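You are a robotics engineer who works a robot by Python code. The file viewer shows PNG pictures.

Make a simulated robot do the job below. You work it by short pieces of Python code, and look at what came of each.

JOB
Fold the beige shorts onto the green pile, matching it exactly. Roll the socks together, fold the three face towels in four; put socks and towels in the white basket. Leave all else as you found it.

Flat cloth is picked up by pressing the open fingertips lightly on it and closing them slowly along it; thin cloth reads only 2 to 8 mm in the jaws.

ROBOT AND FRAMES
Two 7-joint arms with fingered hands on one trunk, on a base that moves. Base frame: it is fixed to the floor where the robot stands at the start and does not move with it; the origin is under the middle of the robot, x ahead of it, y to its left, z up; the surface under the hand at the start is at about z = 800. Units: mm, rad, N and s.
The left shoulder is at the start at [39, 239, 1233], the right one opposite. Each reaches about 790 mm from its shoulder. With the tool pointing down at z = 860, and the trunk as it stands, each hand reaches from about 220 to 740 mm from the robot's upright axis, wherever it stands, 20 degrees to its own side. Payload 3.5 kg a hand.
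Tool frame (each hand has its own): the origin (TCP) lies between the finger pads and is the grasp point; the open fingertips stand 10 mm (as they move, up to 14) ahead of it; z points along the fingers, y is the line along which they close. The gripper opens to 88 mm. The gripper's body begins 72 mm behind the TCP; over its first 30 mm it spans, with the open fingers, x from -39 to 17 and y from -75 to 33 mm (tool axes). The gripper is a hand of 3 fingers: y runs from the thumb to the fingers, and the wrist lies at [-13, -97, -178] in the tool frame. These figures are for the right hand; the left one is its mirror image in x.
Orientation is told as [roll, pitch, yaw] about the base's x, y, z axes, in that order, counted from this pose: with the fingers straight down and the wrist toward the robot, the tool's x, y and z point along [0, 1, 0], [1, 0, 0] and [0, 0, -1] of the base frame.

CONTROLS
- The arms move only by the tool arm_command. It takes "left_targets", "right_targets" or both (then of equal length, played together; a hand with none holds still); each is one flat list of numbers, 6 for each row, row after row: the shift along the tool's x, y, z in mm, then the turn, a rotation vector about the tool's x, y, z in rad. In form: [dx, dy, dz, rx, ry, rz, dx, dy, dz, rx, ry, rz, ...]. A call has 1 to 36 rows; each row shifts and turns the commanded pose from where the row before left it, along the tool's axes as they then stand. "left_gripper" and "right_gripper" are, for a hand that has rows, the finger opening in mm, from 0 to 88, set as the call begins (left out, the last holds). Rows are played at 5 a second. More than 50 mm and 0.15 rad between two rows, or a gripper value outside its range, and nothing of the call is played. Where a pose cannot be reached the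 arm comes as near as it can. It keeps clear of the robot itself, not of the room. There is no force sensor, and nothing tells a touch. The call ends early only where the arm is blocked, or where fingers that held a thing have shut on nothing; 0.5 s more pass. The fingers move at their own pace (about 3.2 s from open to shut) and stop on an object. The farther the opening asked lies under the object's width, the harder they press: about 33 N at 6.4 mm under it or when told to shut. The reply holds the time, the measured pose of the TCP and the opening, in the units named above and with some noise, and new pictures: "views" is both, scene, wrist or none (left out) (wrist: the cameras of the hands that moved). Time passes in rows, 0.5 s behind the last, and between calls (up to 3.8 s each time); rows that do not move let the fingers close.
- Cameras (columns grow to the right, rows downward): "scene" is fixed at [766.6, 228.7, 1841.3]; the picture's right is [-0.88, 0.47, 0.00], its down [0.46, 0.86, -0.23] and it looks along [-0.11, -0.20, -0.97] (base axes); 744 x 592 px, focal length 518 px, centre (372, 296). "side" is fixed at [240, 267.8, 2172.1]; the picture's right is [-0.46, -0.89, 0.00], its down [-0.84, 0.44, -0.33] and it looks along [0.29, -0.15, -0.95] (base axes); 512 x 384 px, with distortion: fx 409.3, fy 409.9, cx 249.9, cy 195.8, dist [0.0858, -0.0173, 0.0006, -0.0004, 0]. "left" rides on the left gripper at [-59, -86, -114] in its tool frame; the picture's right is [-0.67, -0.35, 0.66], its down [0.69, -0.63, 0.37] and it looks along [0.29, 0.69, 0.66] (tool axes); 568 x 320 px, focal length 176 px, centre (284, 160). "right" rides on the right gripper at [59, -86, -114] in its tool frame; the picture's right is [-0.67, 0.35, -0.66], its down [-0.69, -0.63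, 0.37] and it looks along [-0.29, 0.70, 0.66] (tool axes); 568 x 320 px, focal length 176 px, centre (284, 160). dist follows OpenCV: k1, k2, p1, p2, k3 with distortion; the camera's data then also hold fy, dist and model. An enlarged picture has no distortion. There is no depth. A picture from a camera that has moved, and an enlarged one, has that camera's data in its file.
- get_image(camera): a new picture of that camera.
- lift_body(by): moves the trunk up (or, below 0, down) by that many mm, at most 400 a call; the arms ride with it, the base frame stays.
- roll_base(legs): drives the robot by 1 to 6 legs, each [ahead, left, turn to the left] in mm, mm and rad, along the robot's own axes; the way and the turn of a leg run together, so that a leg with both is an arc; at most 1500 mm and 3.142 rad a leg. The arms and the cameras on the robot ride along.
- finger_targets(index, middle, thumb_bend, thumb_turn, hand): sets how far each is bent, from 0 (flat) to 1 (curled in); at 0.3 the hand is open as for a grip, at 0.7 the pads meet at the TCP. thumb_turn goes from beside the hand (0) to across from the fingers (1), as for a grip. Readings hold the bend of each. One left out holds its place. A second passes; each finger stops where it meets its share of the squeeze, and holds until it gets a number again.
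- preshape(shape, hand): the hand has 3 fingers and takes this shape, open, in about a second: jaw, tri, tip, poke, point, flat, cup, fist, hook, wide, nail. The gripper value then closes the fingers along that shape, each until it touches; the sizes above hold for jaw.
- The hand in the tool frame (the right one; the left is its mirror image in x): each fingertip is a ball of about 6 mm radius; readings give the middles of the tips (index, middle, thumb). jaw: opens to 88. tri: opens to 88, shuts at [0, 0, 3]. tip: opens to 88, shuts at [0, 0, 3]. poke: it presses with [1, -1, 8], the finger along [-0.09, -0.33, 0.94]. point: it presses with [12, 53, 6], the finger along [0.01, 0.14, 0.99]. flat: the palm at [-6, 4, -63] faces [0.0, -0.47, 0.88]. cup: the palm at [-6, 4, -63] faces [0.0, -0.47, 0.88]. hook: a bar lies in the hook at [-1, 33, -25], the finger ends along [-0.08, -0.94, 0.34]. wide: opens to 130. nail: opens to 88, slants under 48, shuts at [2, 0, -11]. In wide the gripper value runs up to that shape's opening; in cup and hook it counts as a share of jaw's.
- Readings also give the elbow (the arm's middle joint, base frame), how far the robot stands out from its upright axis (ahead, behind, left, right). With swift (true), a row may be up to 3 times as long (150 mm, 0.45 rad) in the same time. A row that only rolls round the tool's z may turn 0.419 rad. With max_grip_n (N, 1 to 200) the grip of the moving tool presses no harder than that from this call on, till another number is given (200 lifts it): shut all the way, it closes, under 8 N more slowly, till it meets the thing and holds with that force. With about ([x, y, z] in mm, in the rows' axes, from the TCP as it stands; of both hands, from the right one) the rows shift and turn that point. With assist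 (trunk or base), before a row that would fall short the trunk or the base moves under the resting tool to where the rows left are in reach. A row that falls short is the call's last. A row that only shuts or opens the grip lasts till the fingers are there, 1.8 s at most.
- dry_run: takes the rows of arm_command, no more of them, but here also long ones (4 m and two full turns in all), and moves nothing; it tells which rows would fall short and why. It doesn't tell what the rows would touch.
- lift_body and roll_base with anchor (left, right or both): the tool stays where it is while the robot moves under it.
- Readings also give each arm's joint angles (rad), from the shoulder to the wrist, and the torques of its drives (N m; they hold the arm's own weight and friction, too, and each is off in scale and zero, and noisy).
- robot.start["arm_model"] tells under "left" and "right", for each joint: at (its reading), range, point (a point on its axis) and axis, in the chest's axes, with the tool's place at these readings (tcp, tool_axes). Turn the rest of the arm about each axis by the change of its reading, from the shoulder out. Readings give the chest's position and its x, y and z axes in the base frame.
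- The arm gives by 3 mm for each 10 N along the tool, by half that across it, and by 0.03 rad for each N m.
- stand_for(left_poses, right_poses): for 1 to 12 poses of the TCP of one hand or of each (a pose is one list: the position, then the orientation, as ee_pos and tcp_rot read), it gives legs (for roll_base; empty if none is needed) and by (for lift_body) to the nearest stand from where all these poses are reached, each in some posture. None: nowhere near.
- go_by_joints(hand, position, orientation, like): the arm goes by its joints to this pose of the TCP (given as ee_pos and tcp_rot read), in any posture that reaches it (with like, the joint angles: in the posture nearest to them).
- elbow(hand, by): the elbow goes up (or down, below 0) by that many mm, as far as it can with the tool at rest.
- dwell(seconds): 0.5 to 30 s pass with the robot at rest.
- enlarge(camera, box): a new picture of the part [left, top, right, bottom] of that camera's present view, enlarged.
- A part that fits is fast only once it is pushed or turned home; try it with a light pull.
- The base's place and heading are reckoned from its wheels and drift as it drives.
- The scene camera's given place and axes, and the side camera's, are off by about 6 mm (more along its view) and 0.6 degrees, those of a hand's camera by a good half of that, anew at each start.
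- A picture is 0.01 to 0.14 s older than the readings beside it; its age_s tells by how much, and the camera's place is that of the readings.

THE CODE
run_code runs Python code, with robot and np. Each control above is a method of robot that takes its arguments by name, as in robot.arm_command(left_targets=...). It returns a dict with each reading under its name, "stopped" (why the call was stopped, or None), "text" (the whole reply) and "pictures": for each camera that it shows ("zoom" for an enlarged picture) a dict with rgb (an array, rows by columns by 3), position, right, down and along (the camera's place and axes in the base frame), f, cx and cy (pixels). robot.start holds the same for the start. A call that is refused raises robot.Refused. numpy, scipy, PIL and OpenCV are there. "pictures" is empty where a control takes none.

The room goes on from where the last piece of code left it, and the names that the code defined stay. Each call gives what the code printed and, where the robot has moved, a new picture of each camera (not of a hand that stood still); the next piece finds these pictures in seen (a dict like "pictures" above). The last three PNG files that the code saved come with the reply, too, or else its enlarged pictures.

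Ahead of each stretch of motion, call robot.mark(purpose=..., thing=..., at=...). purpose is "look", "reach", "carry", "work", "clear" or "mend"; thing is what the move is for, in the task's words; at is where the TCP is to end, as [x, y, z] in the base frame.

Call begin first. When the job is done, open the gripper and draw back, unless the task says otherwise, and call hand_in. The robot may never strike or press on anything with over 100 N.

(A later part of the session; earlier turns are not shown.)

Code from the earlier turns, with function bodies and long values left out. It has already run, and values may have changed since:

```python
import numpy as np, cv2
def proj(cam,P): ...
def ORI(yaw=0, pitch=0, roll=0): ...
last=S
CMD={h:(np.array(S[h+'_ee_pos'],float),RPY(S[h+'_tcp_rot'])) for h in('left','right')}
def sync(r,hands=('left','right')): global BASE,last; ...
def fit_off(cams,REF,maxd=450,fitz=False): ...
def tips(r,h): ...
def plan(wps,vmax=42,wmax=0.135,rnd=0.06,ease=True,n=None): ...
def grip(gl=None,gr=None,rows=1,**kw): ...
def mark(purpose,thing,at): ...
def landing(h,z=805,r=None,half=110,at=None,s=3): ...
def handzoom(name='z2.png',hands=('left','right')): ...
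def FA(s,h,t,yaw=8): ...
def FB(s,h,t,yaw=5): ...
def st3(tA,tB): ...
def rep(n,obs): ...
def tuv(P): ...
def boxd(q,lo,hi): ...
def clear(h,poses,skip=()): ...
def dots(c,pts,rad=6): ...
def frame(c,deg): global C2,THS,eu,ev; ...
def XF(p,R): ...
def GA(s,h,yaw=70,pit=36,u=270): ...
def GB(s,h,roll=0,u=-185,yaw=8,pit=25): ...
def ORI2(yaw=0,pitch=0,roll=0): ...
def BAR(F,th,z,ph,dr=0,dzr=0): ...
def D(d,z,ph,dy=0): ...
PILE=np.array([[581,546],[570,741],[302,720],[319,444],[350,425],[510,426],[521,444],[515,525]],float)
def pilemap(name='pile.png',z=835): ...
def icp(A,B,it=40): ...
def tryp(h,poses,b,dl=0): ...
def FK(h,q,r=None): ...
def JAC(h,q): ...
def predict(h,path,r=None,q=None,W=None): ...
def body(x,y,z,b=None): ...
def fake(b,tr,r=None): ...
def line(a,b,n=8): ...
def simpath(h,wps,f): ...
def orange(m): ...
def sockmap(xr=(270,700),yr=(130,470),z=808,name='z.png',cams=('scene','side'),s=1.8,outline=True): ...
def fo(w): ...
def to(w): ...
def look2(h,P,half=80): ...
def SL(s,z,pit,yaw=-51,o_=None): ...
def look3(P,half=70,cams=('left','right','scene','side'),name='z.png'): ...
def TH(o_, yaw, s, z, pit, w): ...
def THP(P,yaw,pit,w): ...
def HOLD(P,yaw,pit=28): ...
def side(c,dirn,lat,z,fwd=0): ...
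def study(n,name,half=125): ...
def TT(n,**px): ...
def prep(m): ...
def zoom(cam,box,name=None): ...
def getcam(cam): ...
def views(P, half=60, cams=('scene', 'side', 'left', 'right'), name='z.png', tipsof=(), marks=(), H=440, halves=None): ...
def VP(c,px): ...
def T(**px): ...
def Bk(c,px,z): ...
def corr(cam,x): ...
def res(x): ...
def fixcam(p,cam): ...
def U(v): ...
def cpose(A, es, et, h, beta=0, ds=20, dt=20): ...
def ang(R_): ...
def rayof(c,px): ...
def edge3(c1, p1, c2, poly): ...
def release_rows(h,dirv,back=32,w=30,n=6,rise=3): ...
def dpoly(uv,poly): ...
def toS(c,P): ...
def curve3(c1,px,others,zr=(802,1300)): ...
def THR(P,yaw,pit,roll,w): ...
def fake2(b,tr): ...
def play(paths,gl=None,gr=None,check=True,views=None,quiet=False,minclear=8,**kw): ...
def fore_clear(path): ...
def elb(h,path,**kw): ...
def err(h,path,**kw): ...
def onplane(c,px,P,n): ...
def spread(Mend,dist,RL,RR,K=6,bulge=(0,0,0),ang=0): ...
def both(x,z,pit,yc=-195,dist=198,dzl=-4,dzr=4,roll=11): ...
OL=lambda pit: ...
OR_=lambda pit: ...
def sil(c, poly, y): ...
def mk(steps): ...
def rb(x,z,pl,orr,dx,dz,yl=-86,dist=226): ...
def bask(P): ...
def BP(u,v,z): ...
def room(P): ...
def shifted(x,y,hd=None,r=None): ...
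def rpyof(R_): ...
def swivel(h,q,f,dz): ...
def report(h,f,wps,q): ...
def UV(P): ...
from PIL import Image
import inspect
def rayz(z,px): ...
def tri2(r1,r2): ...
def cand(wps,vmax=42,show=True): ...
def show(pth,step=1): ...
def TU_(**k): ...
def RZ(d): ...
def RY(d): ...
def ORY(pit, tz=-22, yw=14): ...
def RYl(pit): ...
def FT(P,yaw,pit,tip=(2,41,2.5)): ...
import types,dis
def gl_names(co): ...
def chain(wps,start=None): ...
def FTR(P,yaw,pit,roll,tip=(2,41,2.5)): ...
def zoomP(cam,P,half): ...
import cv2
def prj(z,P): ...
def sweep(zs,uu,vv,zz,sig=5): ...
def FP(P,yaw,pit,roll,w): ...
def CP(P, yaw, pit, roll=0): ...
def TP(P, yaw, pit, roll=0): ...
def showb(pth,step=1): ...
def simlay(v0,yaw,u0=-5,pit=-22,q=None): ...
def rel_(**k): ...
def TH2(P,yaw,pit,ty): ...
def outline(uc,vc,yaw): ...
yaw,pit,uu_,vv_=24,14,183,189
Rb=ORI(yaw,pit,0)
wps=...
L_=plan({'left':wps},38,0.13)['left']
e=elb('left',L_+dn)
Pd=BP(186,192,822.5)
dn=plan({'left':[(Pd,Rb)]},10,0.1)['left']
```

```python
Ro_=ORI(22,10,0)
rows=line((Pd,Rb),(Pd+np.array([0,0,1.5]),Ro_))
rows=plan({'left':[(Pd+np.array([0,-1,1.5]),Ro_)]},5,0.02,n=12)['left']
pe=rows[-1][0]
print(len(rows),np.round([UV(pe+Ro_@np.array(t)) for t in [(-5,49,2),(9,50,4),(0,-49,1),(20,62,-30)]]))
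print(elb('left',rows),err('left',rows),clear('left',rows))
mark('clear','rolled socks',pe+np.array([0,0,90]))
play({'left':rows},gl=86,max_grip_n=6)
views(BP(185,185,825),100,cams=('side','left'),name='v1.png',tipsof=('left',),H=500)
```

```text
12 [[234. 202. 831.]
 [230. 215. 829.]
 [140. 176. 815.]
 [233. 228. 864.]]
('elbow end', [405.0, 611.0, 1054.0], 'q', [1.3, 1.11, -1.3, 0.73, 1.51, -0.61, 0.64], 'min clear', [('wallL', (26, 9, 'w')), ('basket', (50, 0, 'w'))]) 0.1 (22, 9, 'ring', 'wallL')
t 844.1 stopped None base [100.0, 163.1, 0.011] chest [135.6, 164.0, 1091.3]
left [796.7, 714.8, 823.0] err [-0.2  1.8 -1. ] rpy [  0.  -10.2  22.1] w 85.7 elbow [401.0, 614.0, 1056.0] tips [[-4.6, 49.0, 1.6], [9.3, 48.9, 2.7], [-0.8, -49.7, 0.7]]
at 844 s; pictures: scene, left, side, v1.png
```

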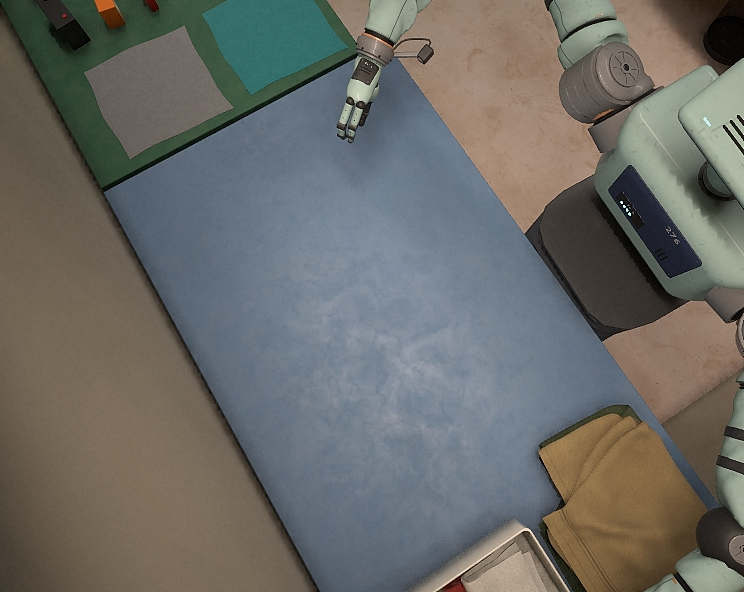

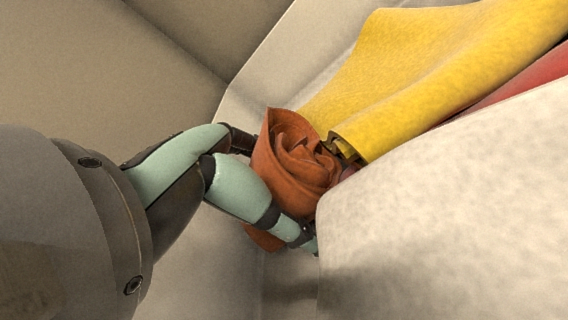

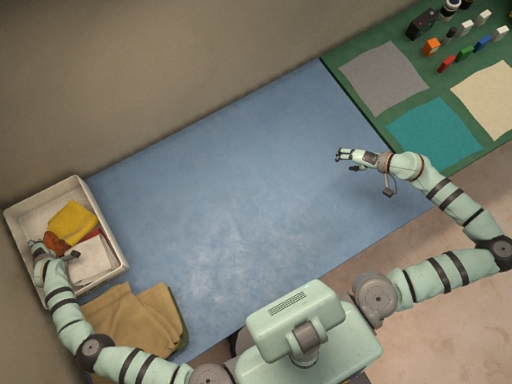

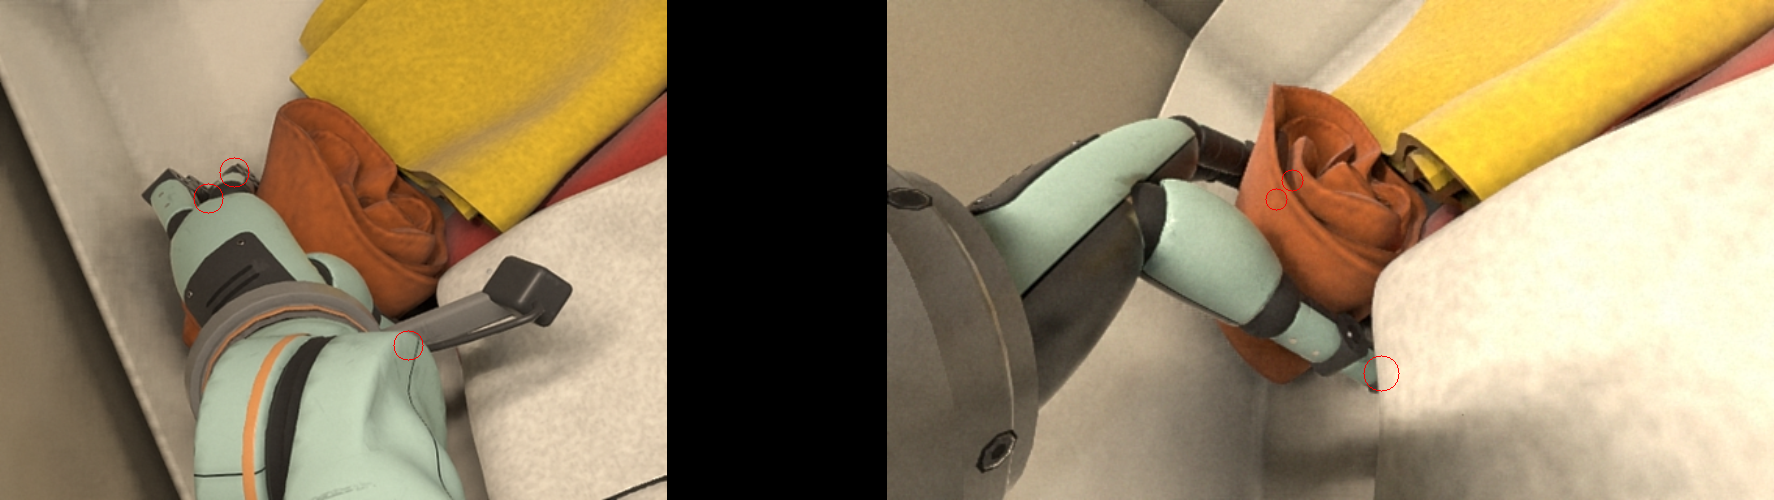

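```python
pe=CMD['left'][0]
up=[(pe+np.array([0,0,h]),Ro_) for h in (6,16,30,50,75)]
wps=[(BP(150,120,965),ORI(20,10,0)),(np.array([660,430,1000]),ORI(0,12,0)),(np.array([540,260,1010]),ORI(-25,20,0))]
CM0=CMD['left']; CMD['left']=up[-1]
rest=plan({'left':wps},42,0.13)['left']; CMD['left']=CM0
pp=up+rest
e=elb('left',pp); print(len(pp),e,err('left',pp),clear('left',pp))
assert e[-1][0][1][0]>=15 and err('left',pp)<1
mark('clear','rolled socks',wps[-1][0])
play({'left':pp},gl=86)
z1=robot.enlarge(camera='side',box=[0,168,140,316])['pictures']['zoom']
Image.fromarray(z1['rgb']).resize((z1['rgb'].shape[1]*2,z1['rgb'].shape[0]*2),Image.LANCZOS).save('v2.png')
views(BP(185,190,825),65,cams=('side','left'),name='v1.png',H=500)
```

```text
20 ('elbow end', [413.0, 572.0, 981.0], 'q', [1.06, 0.82, -0.44, 2.51, 1.44, -2.08, 1.62], 'min clear', [('wallL', (20, 11, 'elbow')), ('basket', (69, 0, 'w'))]) 0.8 (22, 0, 'ring', 'wallL')
STOPPED stopped in row 20 (left hand): the arm was blocked; the commanded pose is now the measured one
t 850.7 stopped stopped in row 20 (left hand): the arm was blocked; the commanded pose is now the measured one base [103.1, 162.3, 0.01] chest [110.9, 135.9, 1099.4]
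left [524.8, 243.0, 1026.4] err [-15.2 -17.   16.4] rpy [  1.4 -21.1 -26.1] w 85.7 elbow [386.0, 426.0, 872.0] tips [[-4.6, 49.0, 1.6], [9.3, 48.9, 2.7], [-1.7, -49.8, 2.0]]
left not in view
at 851 s; pictures: scene, left, side, v2.png, v1.png
```

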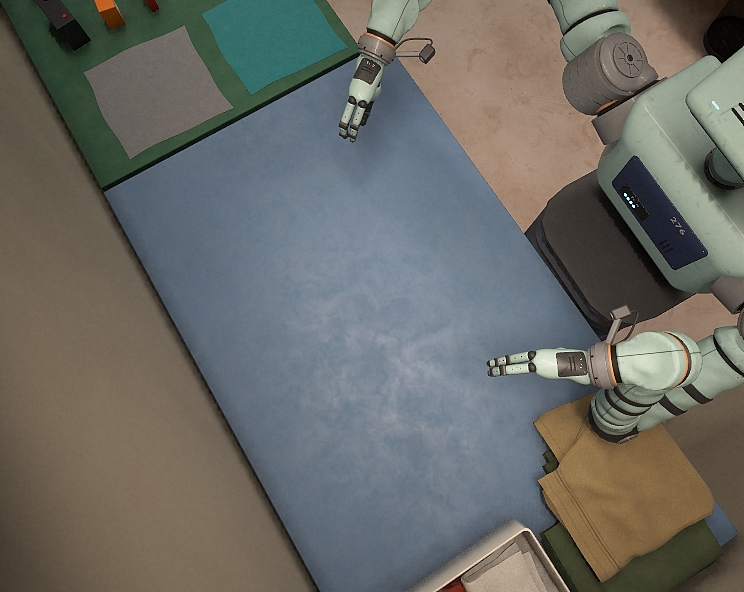

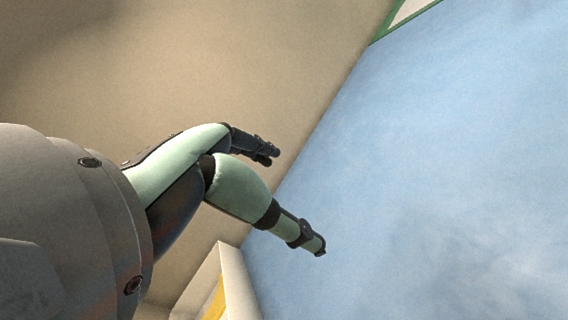

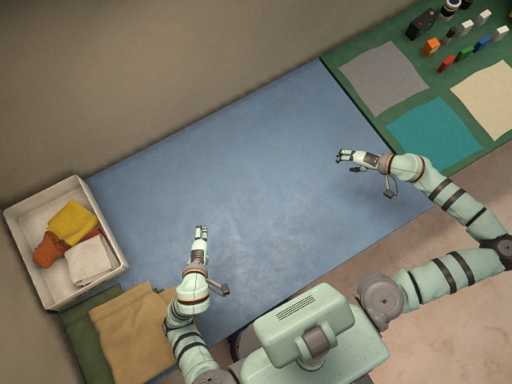

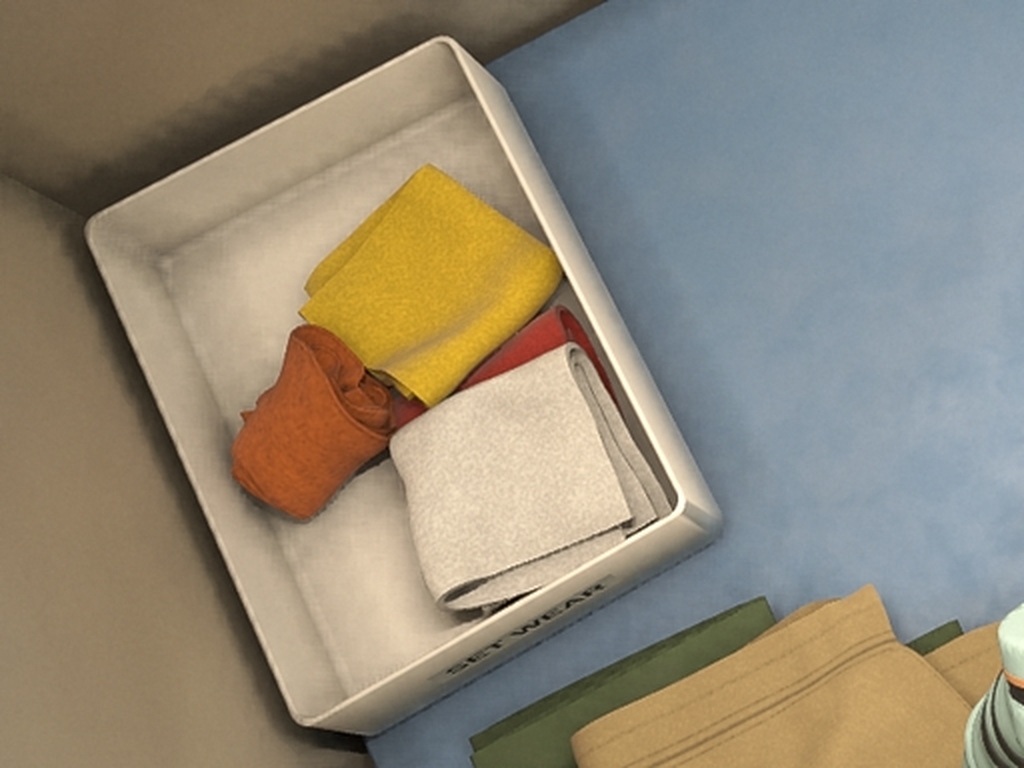

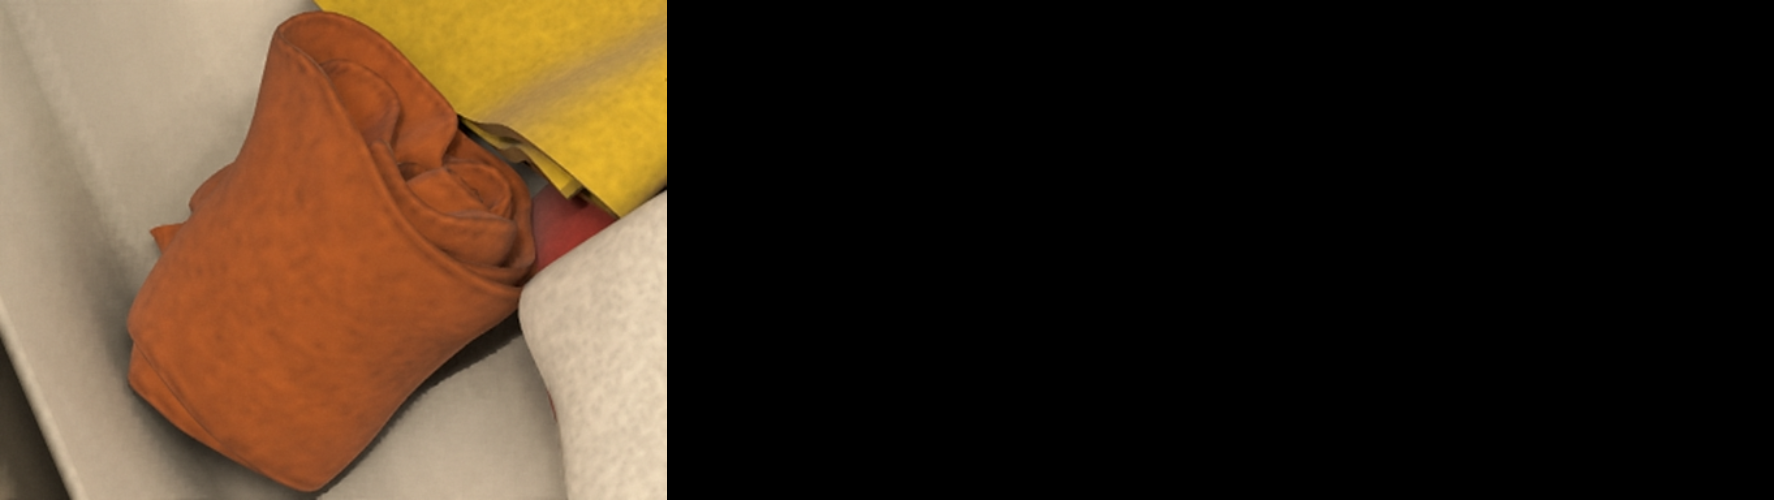

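```python
print(last['text'])
sync(last)
print(CMD)
views(np.array([440,560,850]),230,cams=('scene','side'),name='v1.png',H=500)
```

```text
time_s: 850.7
left_ee_pos: [524.8, 243.0, 1026.4]
left_tcp_rot: [0.024, -0.368, -0.456]
left_grip_width: 85.7
left_shape: jaw
left_bend: [0.31, 0.31, 0.3, 0.97]
left_fingertips: [[-4.6, 49.0, 1.6], [9.3, 48.9, 2.7], [-1.7, -49.8, 2.0]]
left_joint angles: [0.852, 0.201, -0.08, 2.501, 1.569, -2.712, 1.438]
left_joint torques: [-29.76, -0.49, -0.02, 1.58, -0.44, 0.04, -0.14]
left_elbow: [386.0, 426.0, 872.0]
right_ee_pos: [552.9, -250.6, 1001.7]
right_tcp_rot: [0.009, -0.452, 0.599]
right_grip_width: 38.8
right_shape: jaw
right_bend: [0.52, 0.52, 0.54, 1.0]
right_fingertips: [[5.4, 25.7, 3.0], [-8.9, 25.9, 2.8], [0.2, -26.1, 2.9]]
right_joint angles: [1.97, 2.145, -1.948, 2.026, -0.733, 0.534, 2.056]
right_joint torques: [3.06, -1.36, 4.79, -0.82, 0.59, -0.29, 0.06]
right_elbow: [164.0, -362.0, 1180.0]
left joints allow a turn about the tool's z of: [2.793, 0.0]
trunk travel left (down, up): [-177.0, 277.0]
robot x, y, heading: [103.1, 162.3, 0.01]
stands out: [490.0, 250.0, 300.0, 620.0]
chest position: [110.9, 135.9, 1099.4]
chest axes: [[0.9832, 0.0166, -0.1819], [-0.0121, 0.9996, 0.0259], [0.1822, -0.0232, 0.983]]
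stopped in row 20 (left hand): the arm was blocked; the commanded pose is now the measured one
{'left': (array([ 524.8,  243. , 1026.4]), array([[ 0.43248249,  0.83771084,  0.33346581],
       [ 0.90136426, -0.41087766, -0.1368284 ],
       [ 0.02239102,  0.35975006, -0.93278001]])), 'right': (array([ 552.9, -250.6, 1001.7]), array([[-0.5670405 ,  0.74295916,  0.35563571],
       [ 0.82365012,  0.50719576,  0.25367881],
       [ 0.00809607,  0.43676556, -0.89953894]]))}
at 851 s; pictures: v1.png
```

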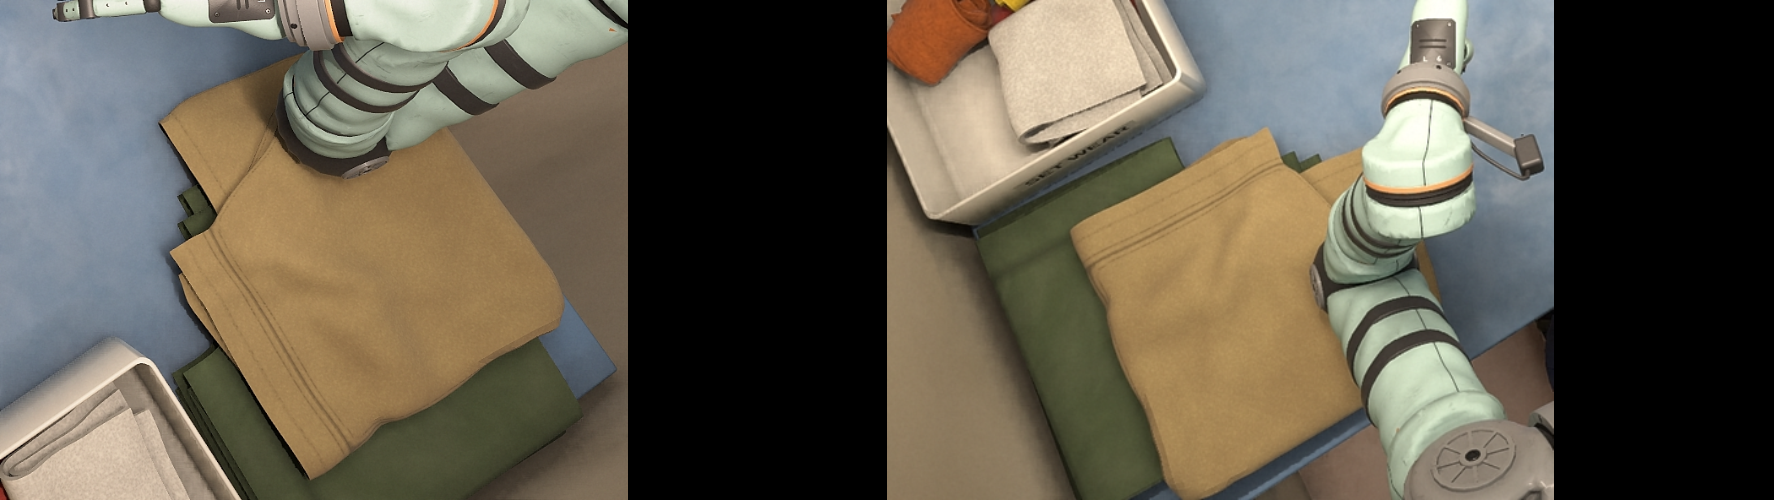

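```python
mark('mend','left elbow off the shorts pile',np.array(last['left_ee_pos'])+np.array([0,0,90]))
r=robot.lift_body(by=90)
last=r; sync(r)
print(r['text'])
views(np.array([440,560,850]),230,cams=('scene','side'),name='v1.png',H=500)
```

```text
time_s: 853.1
left_ee_pos: [539.0, 262.6, 1108.1]
left_tcp_rot: [0.003, -0.37, -0.438]
left_grip_width: 85.7
left_shape: jaw
left_bend: [0.31, 0.31, 0.3, 0.97]
left_fingertips: [[-4.6, 49.0, 1.6], [9.3, 48.9, 2.7], [-1.7, -49.8, 2.0]]
left_joint angles: [0.969, 0.864, -0.517, 2.416, 1.297, -1.836, 1.471]
left_joint torques: [10.75, 4.02, 4.83, 0.72, -0.33, 0.15, -0.14]
left_elbow: [370.0, 587.0, 1096.0]
right_ee_pos: [565.7, -232.1, 1097.8]
right_tcp_rot: [0.002, -0.436, 0.606]
right_grip_width: 38.8
right_shape: jaw
right_bend: [0.52, 0.52, 0.54, 1.0]
right_fingertips: [[5.4, 25.7, 3.0], [-8.9, 25.9, 2.8], [0.2, -26.1, 2.9]]
right_joint angles: [0.902, 2.026, -1.077, 1.922, -0.241, 0.492, 1.703]
right_joint torques: [4.25, 5.42, 4.57, -2.1, 0.29, -0.15, 0.31]
right_elbow: [164.0, -353.0, 1307.0]
trunk travel left (down, up): [-267.0, 187.0]
robot x, y, heading: [100.1, 163.8, 0.022]
stands out: [500.0, 250.0, 490.0, 590.0]
chest position: [99.8, 163.4, 1191.5]
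chest axes: [[0.9953, 0.0152, -0.0959], [-0.0152, 0.9999, 0.001], [0.0959, 0.0004, 0.9954]]
at 853 s; pictures: scene, right, left, side, v1.png
```

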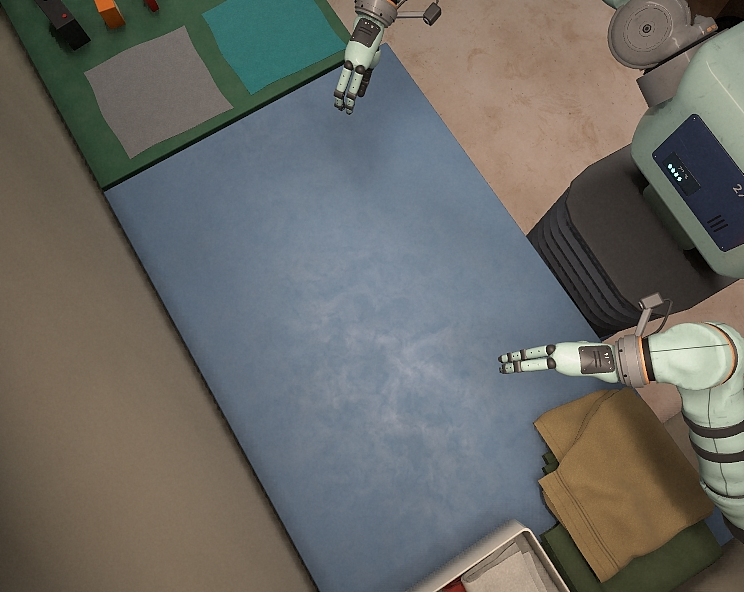

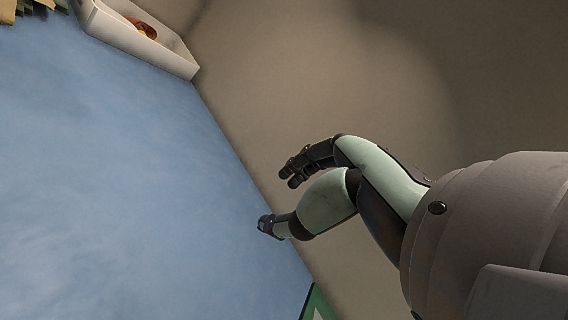

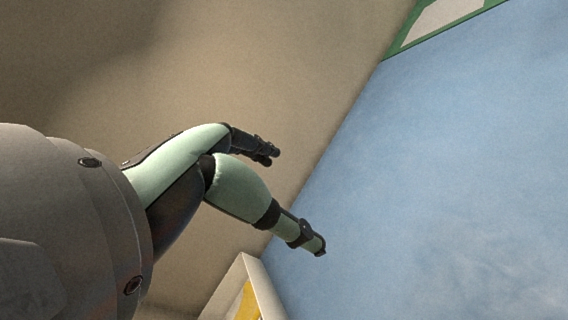

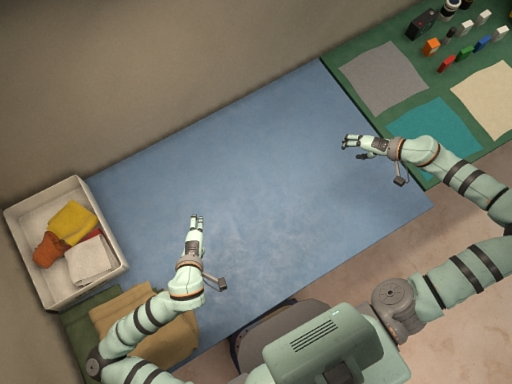

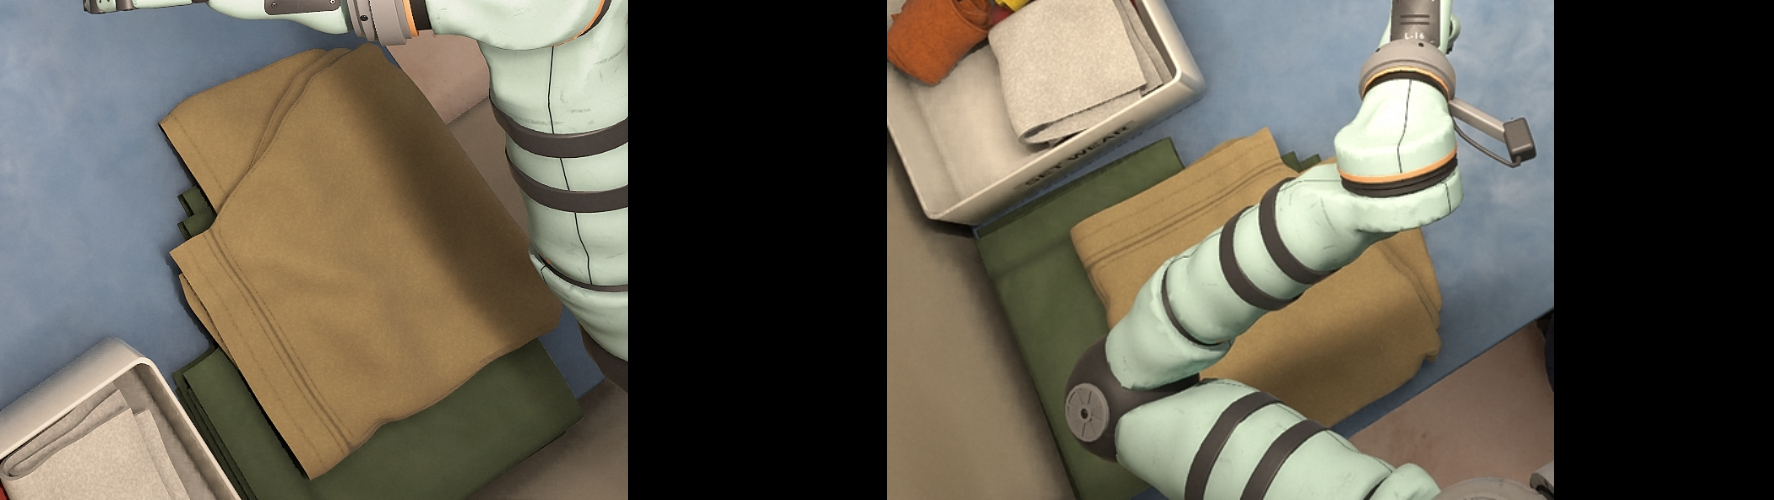

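```python
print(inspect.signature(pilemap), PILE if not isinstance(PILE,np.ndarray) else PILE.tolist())
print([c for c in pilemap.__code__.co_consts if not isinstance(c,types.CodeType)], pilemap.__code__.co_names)
pilemap()
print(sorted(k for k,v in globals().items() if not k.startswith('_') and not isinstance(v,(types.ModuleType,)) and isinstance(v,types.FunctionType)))
```

```text
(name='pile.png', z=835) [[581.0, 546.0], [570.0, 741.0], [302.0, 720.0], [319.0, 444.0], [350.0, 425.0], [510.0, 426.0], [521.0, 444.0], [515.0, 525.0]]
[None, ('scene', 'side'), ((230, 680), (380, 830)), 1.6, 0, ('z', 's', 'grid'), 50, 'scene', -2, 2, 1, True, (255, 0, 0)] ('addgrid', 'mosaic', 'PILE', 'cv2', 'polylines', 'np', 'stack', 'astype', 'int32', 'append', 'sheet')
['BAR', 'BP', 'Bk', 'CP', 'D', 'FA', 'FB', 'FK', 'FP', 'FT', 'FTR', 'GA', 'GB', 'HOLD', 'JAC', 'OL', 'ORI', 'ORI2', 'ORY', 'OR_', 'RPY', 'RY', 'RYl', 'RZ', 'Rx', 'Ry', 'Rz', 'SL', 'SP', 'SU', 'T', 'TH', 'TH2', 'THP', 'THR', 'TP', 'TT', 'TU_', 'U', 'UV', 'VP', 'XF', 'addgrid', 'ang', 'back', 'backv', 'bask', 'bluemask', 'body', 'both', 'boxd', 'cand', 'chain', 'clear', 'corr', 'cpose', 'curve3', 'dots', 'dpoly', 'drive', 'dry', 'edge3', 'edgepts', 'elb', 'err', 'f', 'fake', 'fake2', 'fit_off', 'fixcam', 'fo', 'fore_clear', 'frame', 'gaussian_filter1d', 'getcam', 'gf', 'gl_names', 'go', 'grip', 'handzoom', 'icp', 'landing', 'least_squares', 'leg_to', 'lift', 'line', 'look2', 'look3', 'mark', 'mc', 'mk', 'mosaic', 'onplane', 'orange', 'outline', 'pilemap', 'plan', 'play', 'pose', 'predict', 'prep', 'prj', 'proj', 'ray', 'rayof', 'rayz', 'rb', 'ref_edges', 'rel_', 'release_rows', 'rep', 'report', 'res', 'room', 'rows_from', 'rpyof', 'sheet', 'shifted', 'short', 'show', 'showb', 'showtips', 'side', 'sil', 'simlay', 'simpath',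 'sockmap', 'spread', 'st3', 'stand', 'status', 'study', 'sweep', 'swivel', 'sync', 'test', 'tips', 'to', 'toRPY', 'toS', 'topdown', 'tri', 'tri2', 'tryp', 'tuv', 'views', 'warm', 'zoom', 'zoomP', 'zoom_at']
at 853 s; pictures: pile.png
```

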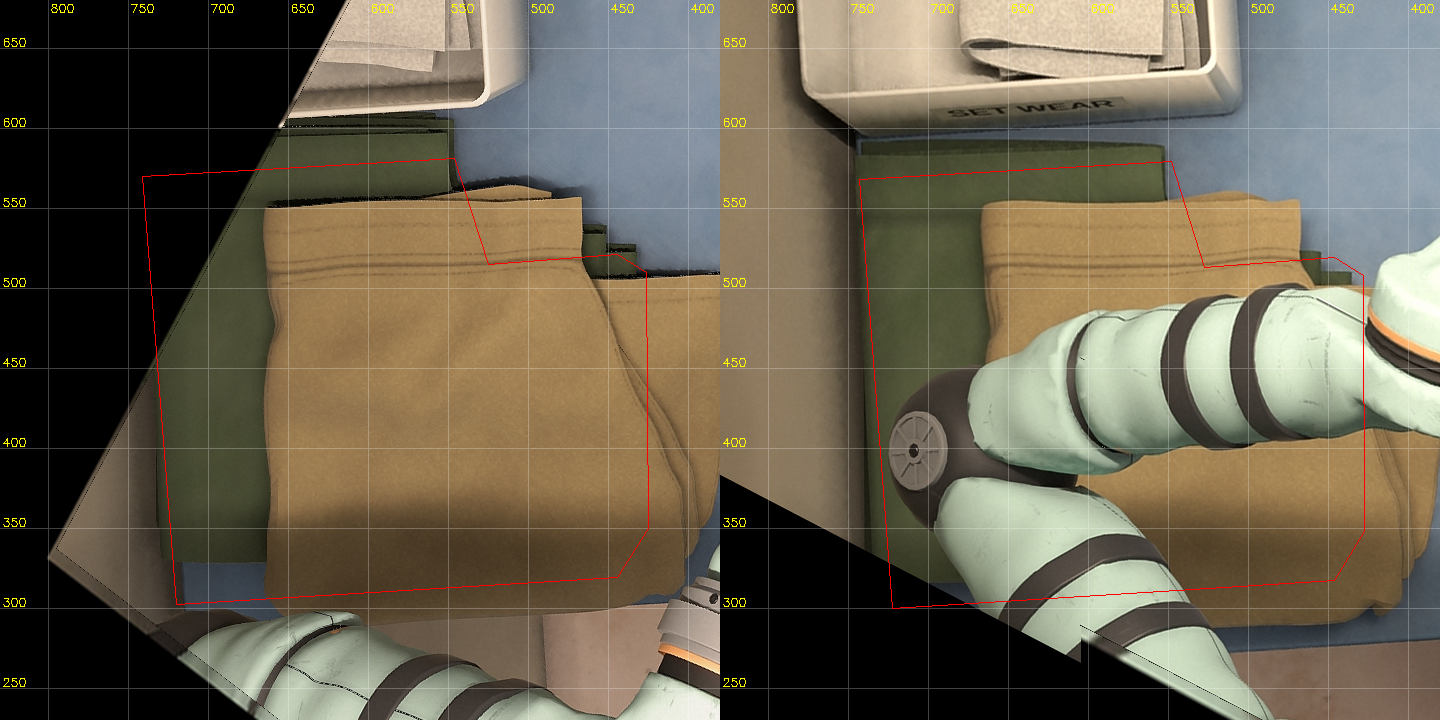

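```python
import os,glob
print(os.getcwd()); fs=sorted(os.listdir('.')); print(len(fs),fs[:15],fs[-25:])
print(robot.start['pictures'].keys() if 'pictures' in robot.start else robot.start.keys())
s0=robot.start['pictures']['scene']['rgb']; s1=robot.get_image(camera='scene')['pictures']['scene']['rgb']
d0=robot.start['pictures']['side']['rgb']; d1=robot.get_image(camera='side')['pictures']['side']['rgb']
a=np.hstack([s0[372:592,500:744],s1[372:592,500:744]]); a=cv2.resize(a,None,fx=3.2,fy=3.2,interpolation=cv2.INTER_CUBIC); Image.fromarray(a).save('v1.png')
b=np.hstack([d0[250:384,40:215],d1[250:384,40:215]]); b=cv2.resize(b,None,fx=4.5,fy=4.5,interpolation=cv2.INTER_CUBIC); Image.fromarray(b).save('v2.png')
```

```text
/workdir/runs/start0
36 ['.link', '.mark', '.new', '.shown', 'a.png', 'b.png', 'l.png', 'm.png', 'now.json', 'p.png', 'pics', 'pile.png', 'printed.txt', 'red.png', 's.png'] ['pile.png', 'printed.txt', 'red.png', 's.png', 'scene.png', 'shorts.png', 'shorts2.png', 'side.png', 'socks.png', 't.png', 'td_scene.png', 'td_side.png', 'tips.png', 'tw_red.png', 'tw_white.png', 'tw_yellow.png', 'v1.png', 'v2.png', 'v3.png', 'white.png', 'yellow.png', 'z.png', 'z1.png', 'z2.png', 'z3.png']
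dict_keys(['scene', 'right', 'left', 'side'])
at 853 s; pictures: v1.png, v2.png
```

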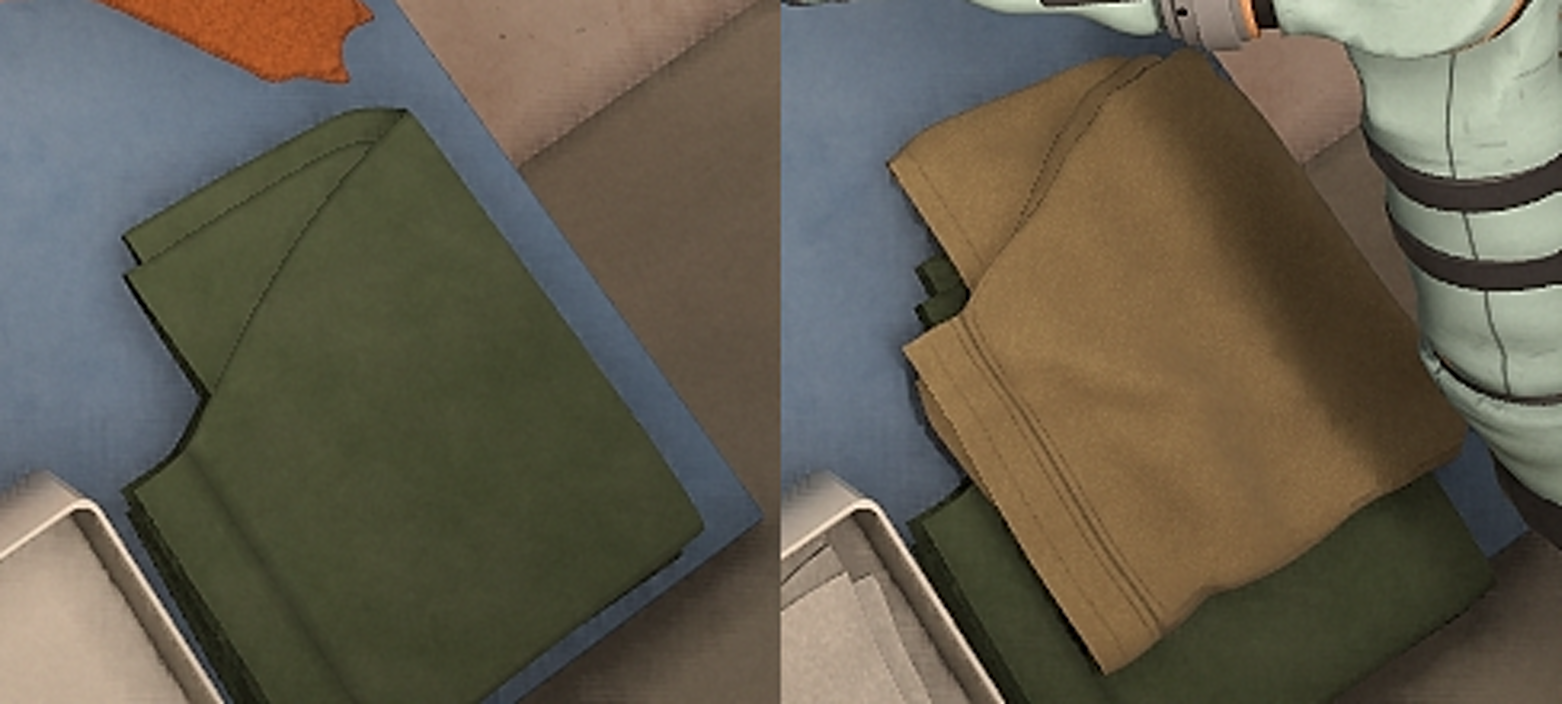

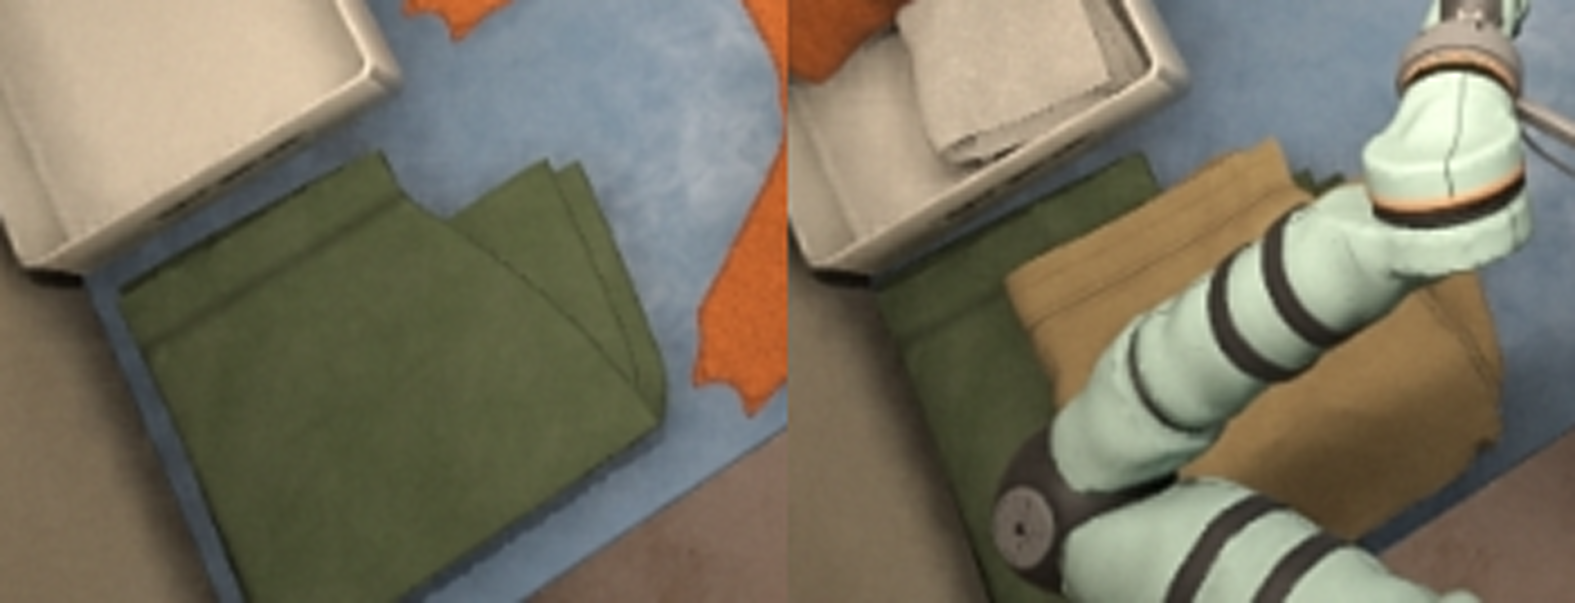

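```python
def ortho(cam,img,xr,yr,z,s=2.0):
    c=getcam(cam)
    xs=np.arange(xr[1],xr[0],-1/s); ys=np.arange(yr[1],yr[0],-1/s)
    X,Y=np.meshgrid(xs,ys,indexing='ij'); P=np.stack([X,Y,np.full_like(X,z)],-1).reshape(-1,3)
    px=np.array(proj(c,P)); 
    if px.shape[0]==2: px=px.T
    px=px.reshape(X.shape+(2,)).astype(np.float32)
    return cv2.remap(img,px[...,0],px[...,1],cv2.INTER_CUBIC)
def grid(im,xr,yr,s,step=50):
    im=im.copy()
    for x in range(int(np.ceil(xr[0]/step))*step,xr[1],step):
        r_=int((xr[1]-x)*s); cv2.line(im,(0,r_),(im.shape[1],r_),(200,200,200),1); cv2.putText(im,str(x),(2,r_-2),0,0.45,(255,255,0),1)
    for y in range(int(np.ceil(yr[0]/step))*step,yr[1],step):
        c_=int((yr[1]-y)*s); cv2.line(im,(c_,0),(c_,im.shape[0]),(200,200,200),1); cv2.putText(im,str(y),(c_+2,12),0,0.45,(255,255,0),1)
    return im
xr=(260,640);yr=(340,790);s=1.7
br=lambda im:np.clip(255*(im/255.)**0.7,0,255).astype(np.uint8)
ims=[grid(br(ortho(c,i,xr,yr,835,s)),xr,yr,s) for c,i in (('scene',s0),('scene',s1),('side',d0),('side',d1))]
Image.fromarray(np.vstack([np.hstack(ims[:2]),np.hstack(ims[2:])])).save('v1.png')
```

```text
at 853 s; pictures: v1.png
```

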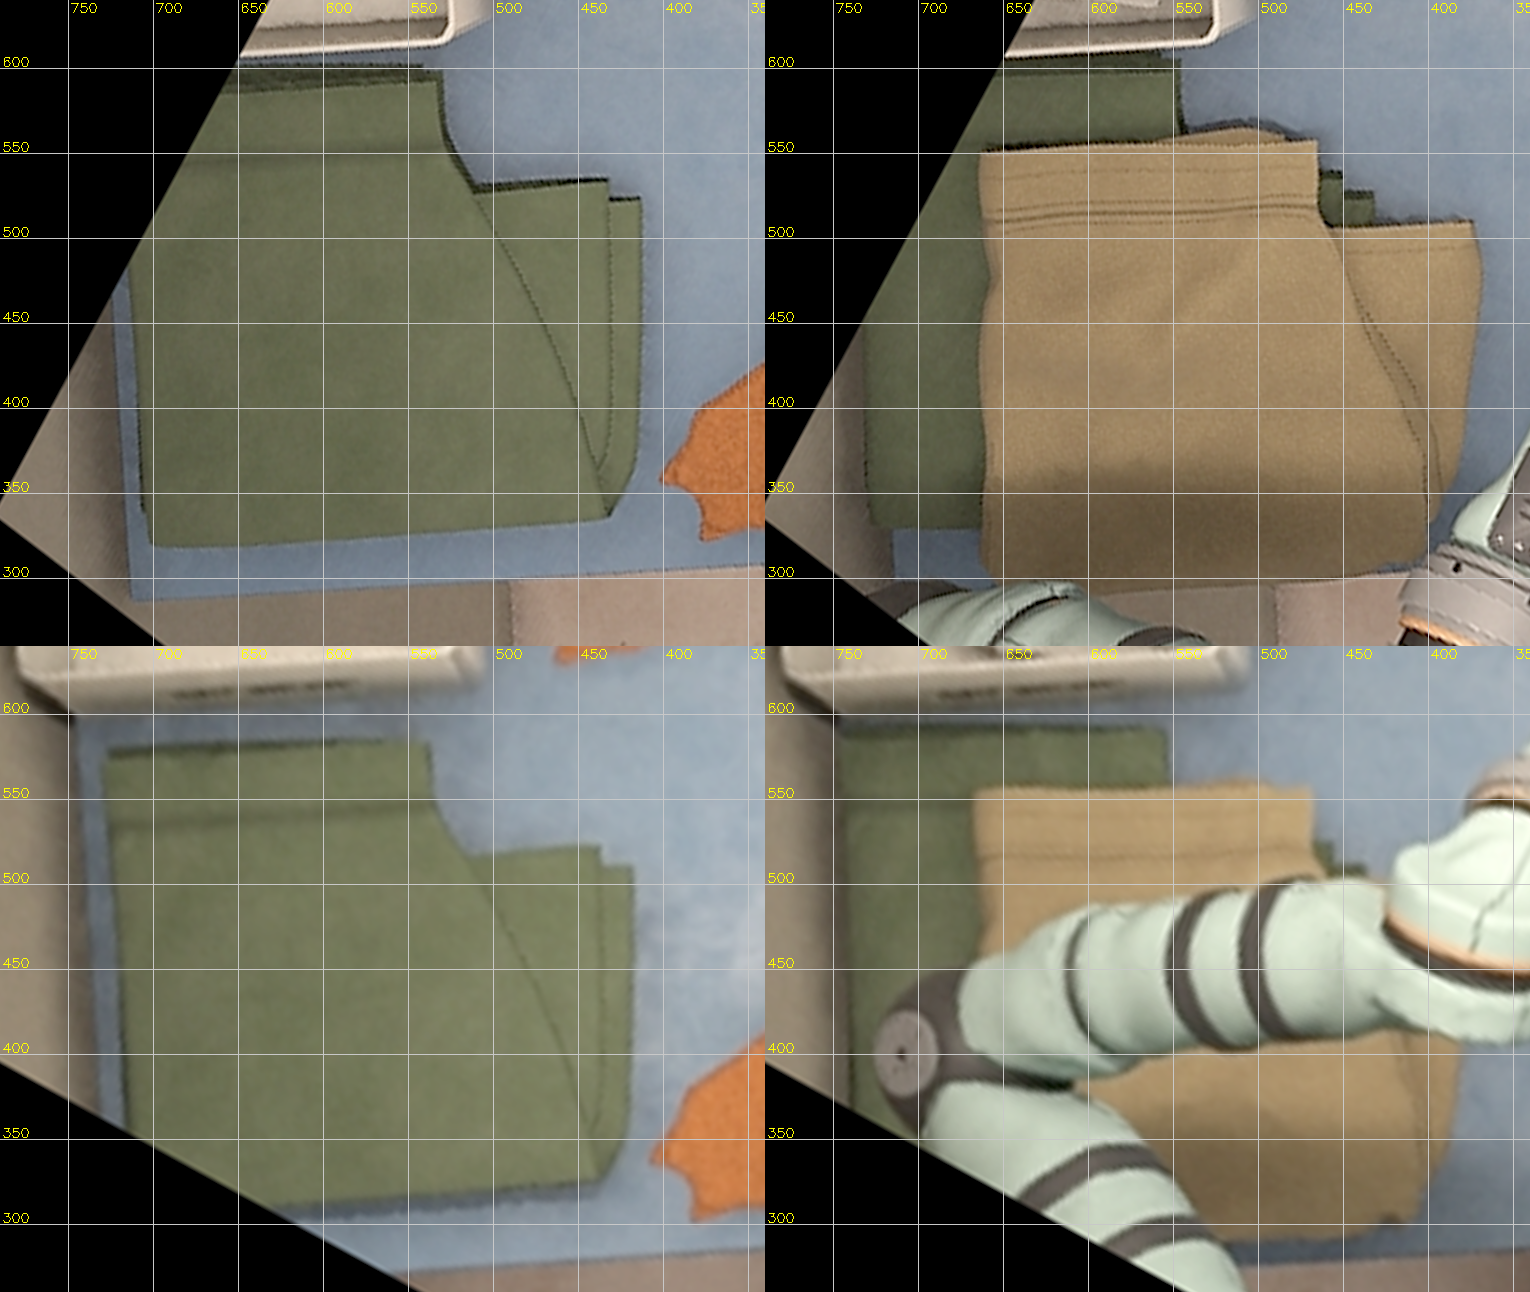

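```python
ps=sorted(glob.glob('pics/*'),key=lambda p:os.path.getmtime(p)); print(len(ps),ps[:6],ps[-4:])
sc=[p for p in ps if 'scene' in p]; print(len(sc),sc[:60])
```

```text
6422 ['pics/1353_scene.png', 'pics/2166_left.png', 'pics/1115_zoom.png', 'pics/669_zoom.json', 'pics/1725_zoom.png', 'pics/1844_zoom.png'] ['pics/2072_left.json', 'pics/1522_side.png', 'pics/2194_zoom.png', 'pics/924_side.png']
1012 ['pics/1353_scene.png', 'pics/1694_scene.json', 'pics/1451_scene.json', 'pics/001_scene.png', 'pics/2630_scene.json', 'pics/1323_scene.json', 'pics/558_scene.png', 'pics/3223_scene.json', 'pics/1451_scene.png', 'pics/513_scene.png', 'pics/1655_scene.json', 'pics/2803_scene.json', 'pics/1087_scene.json', 'pics/479_scene.png', 'pics/245_scene.png', 'pics/2839_scene.json', 'pics/2479_scene.json', 'pics/2905_scene.png', 'pics/1755_scene.json', 'pics/1235_scene.png', 'pics/2397_scene.png', 'pics/1124_scene.json', 'pics/694_scene.png', 'pics/1256_scene.png', 'pics/2406_scene.png', 'pics/2382_scene.json', 'pics/2887_scene.json', 'pics/2307_scene.json', 'pics/2716_scene.json', 'pics/1256_scene.json', 'pics/1716_scene.json', 'pics/1486_scene.png', 'pics/918_scene.png', 'pics/2605_scene.json', 'pics/2068_scene.png', 'pics/2045_scene.json', 'pics/2955_scene.json', 'pics/522_scene.png', 'pics/2513_scene.png', 'pics/243_scene.png', 'pics/3392_scene.json', 'pics/657_scene.json', 'pics/2877_scene.png', 'pics/2888_scene.png', 'pics/2523_scene.png', 'pics/1646_scene.png', 'pics/2459_scene.png', 'pics/2811_scene.json', 'pics/098_scene.json', 'pics/2270_scene.png', 'pics/1124_scene.png', 'pics/2098_scene.json', 'pics/185_scene.json', 'pics/2916_scene.png', 'pics/2877_scene.json', 'pics/3332_scene.json', 'pics/2379_scene.png', 'pics/2651_scene.png', 'pics/2858_scene.json', 'pics/1656_scene.png']
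at 853 s; pictures: none, as the robot has not moved
```

```python
sc=sorted([p for p in ps if p.endswith('_scene.png')],key=lambda p:int(os.path.basename(p).split('_')[0]))
sel=[];prev_=None
for p in sc:
    n=int(os.path.basename(p).split('_')[0])
    if n>1000: break
    im=cv2.imread(p)
    sm=cv2.resize(im,(93,74),interpolation=cv2.INTER_AREA).astype(float)
    if prev_ is None or np.abs(sm-prev_).mean()>2.0: sel.append((n,im)); prev_=sm
print(len(sel),[n for n,_ in sel])
def contact(items,name,w=310,cols=6):
    h=int(w*592/744); t=[]
    for n,im in items:
        a=cv2.resize(im,(w,h),interpolation=cv2.INTER_AREA); cv2.putText(a,str(n),(4,18),0,0.6,(0,255,255),2); t.append(a)
    while len(t)%cols: t.append(np.zeros_like(t[0]))
    cv2.imwrite(name,np.vstack([np.hstack(t[i:i+cols]) for i in range(0,len(t),cols)]))
contact(sel[:30],'v1.png'); 
if len(sel)>30: contact(sel[30:60],'v2.png')
```

```text
42 [0, 123, 125, 148, 158, 185, 211, 214, 221, 233, 236, 249, 259, 262, 293, 304, 344, 353, 379, 392, 399, 402, 416, 455, 471, 473, 479, 492, 512, 527, 558, 564, 565, 586, 593, 596, 657, 694, 709, 724, 755, 773]
at 853 s; pictures: v1.png, v2.png
```

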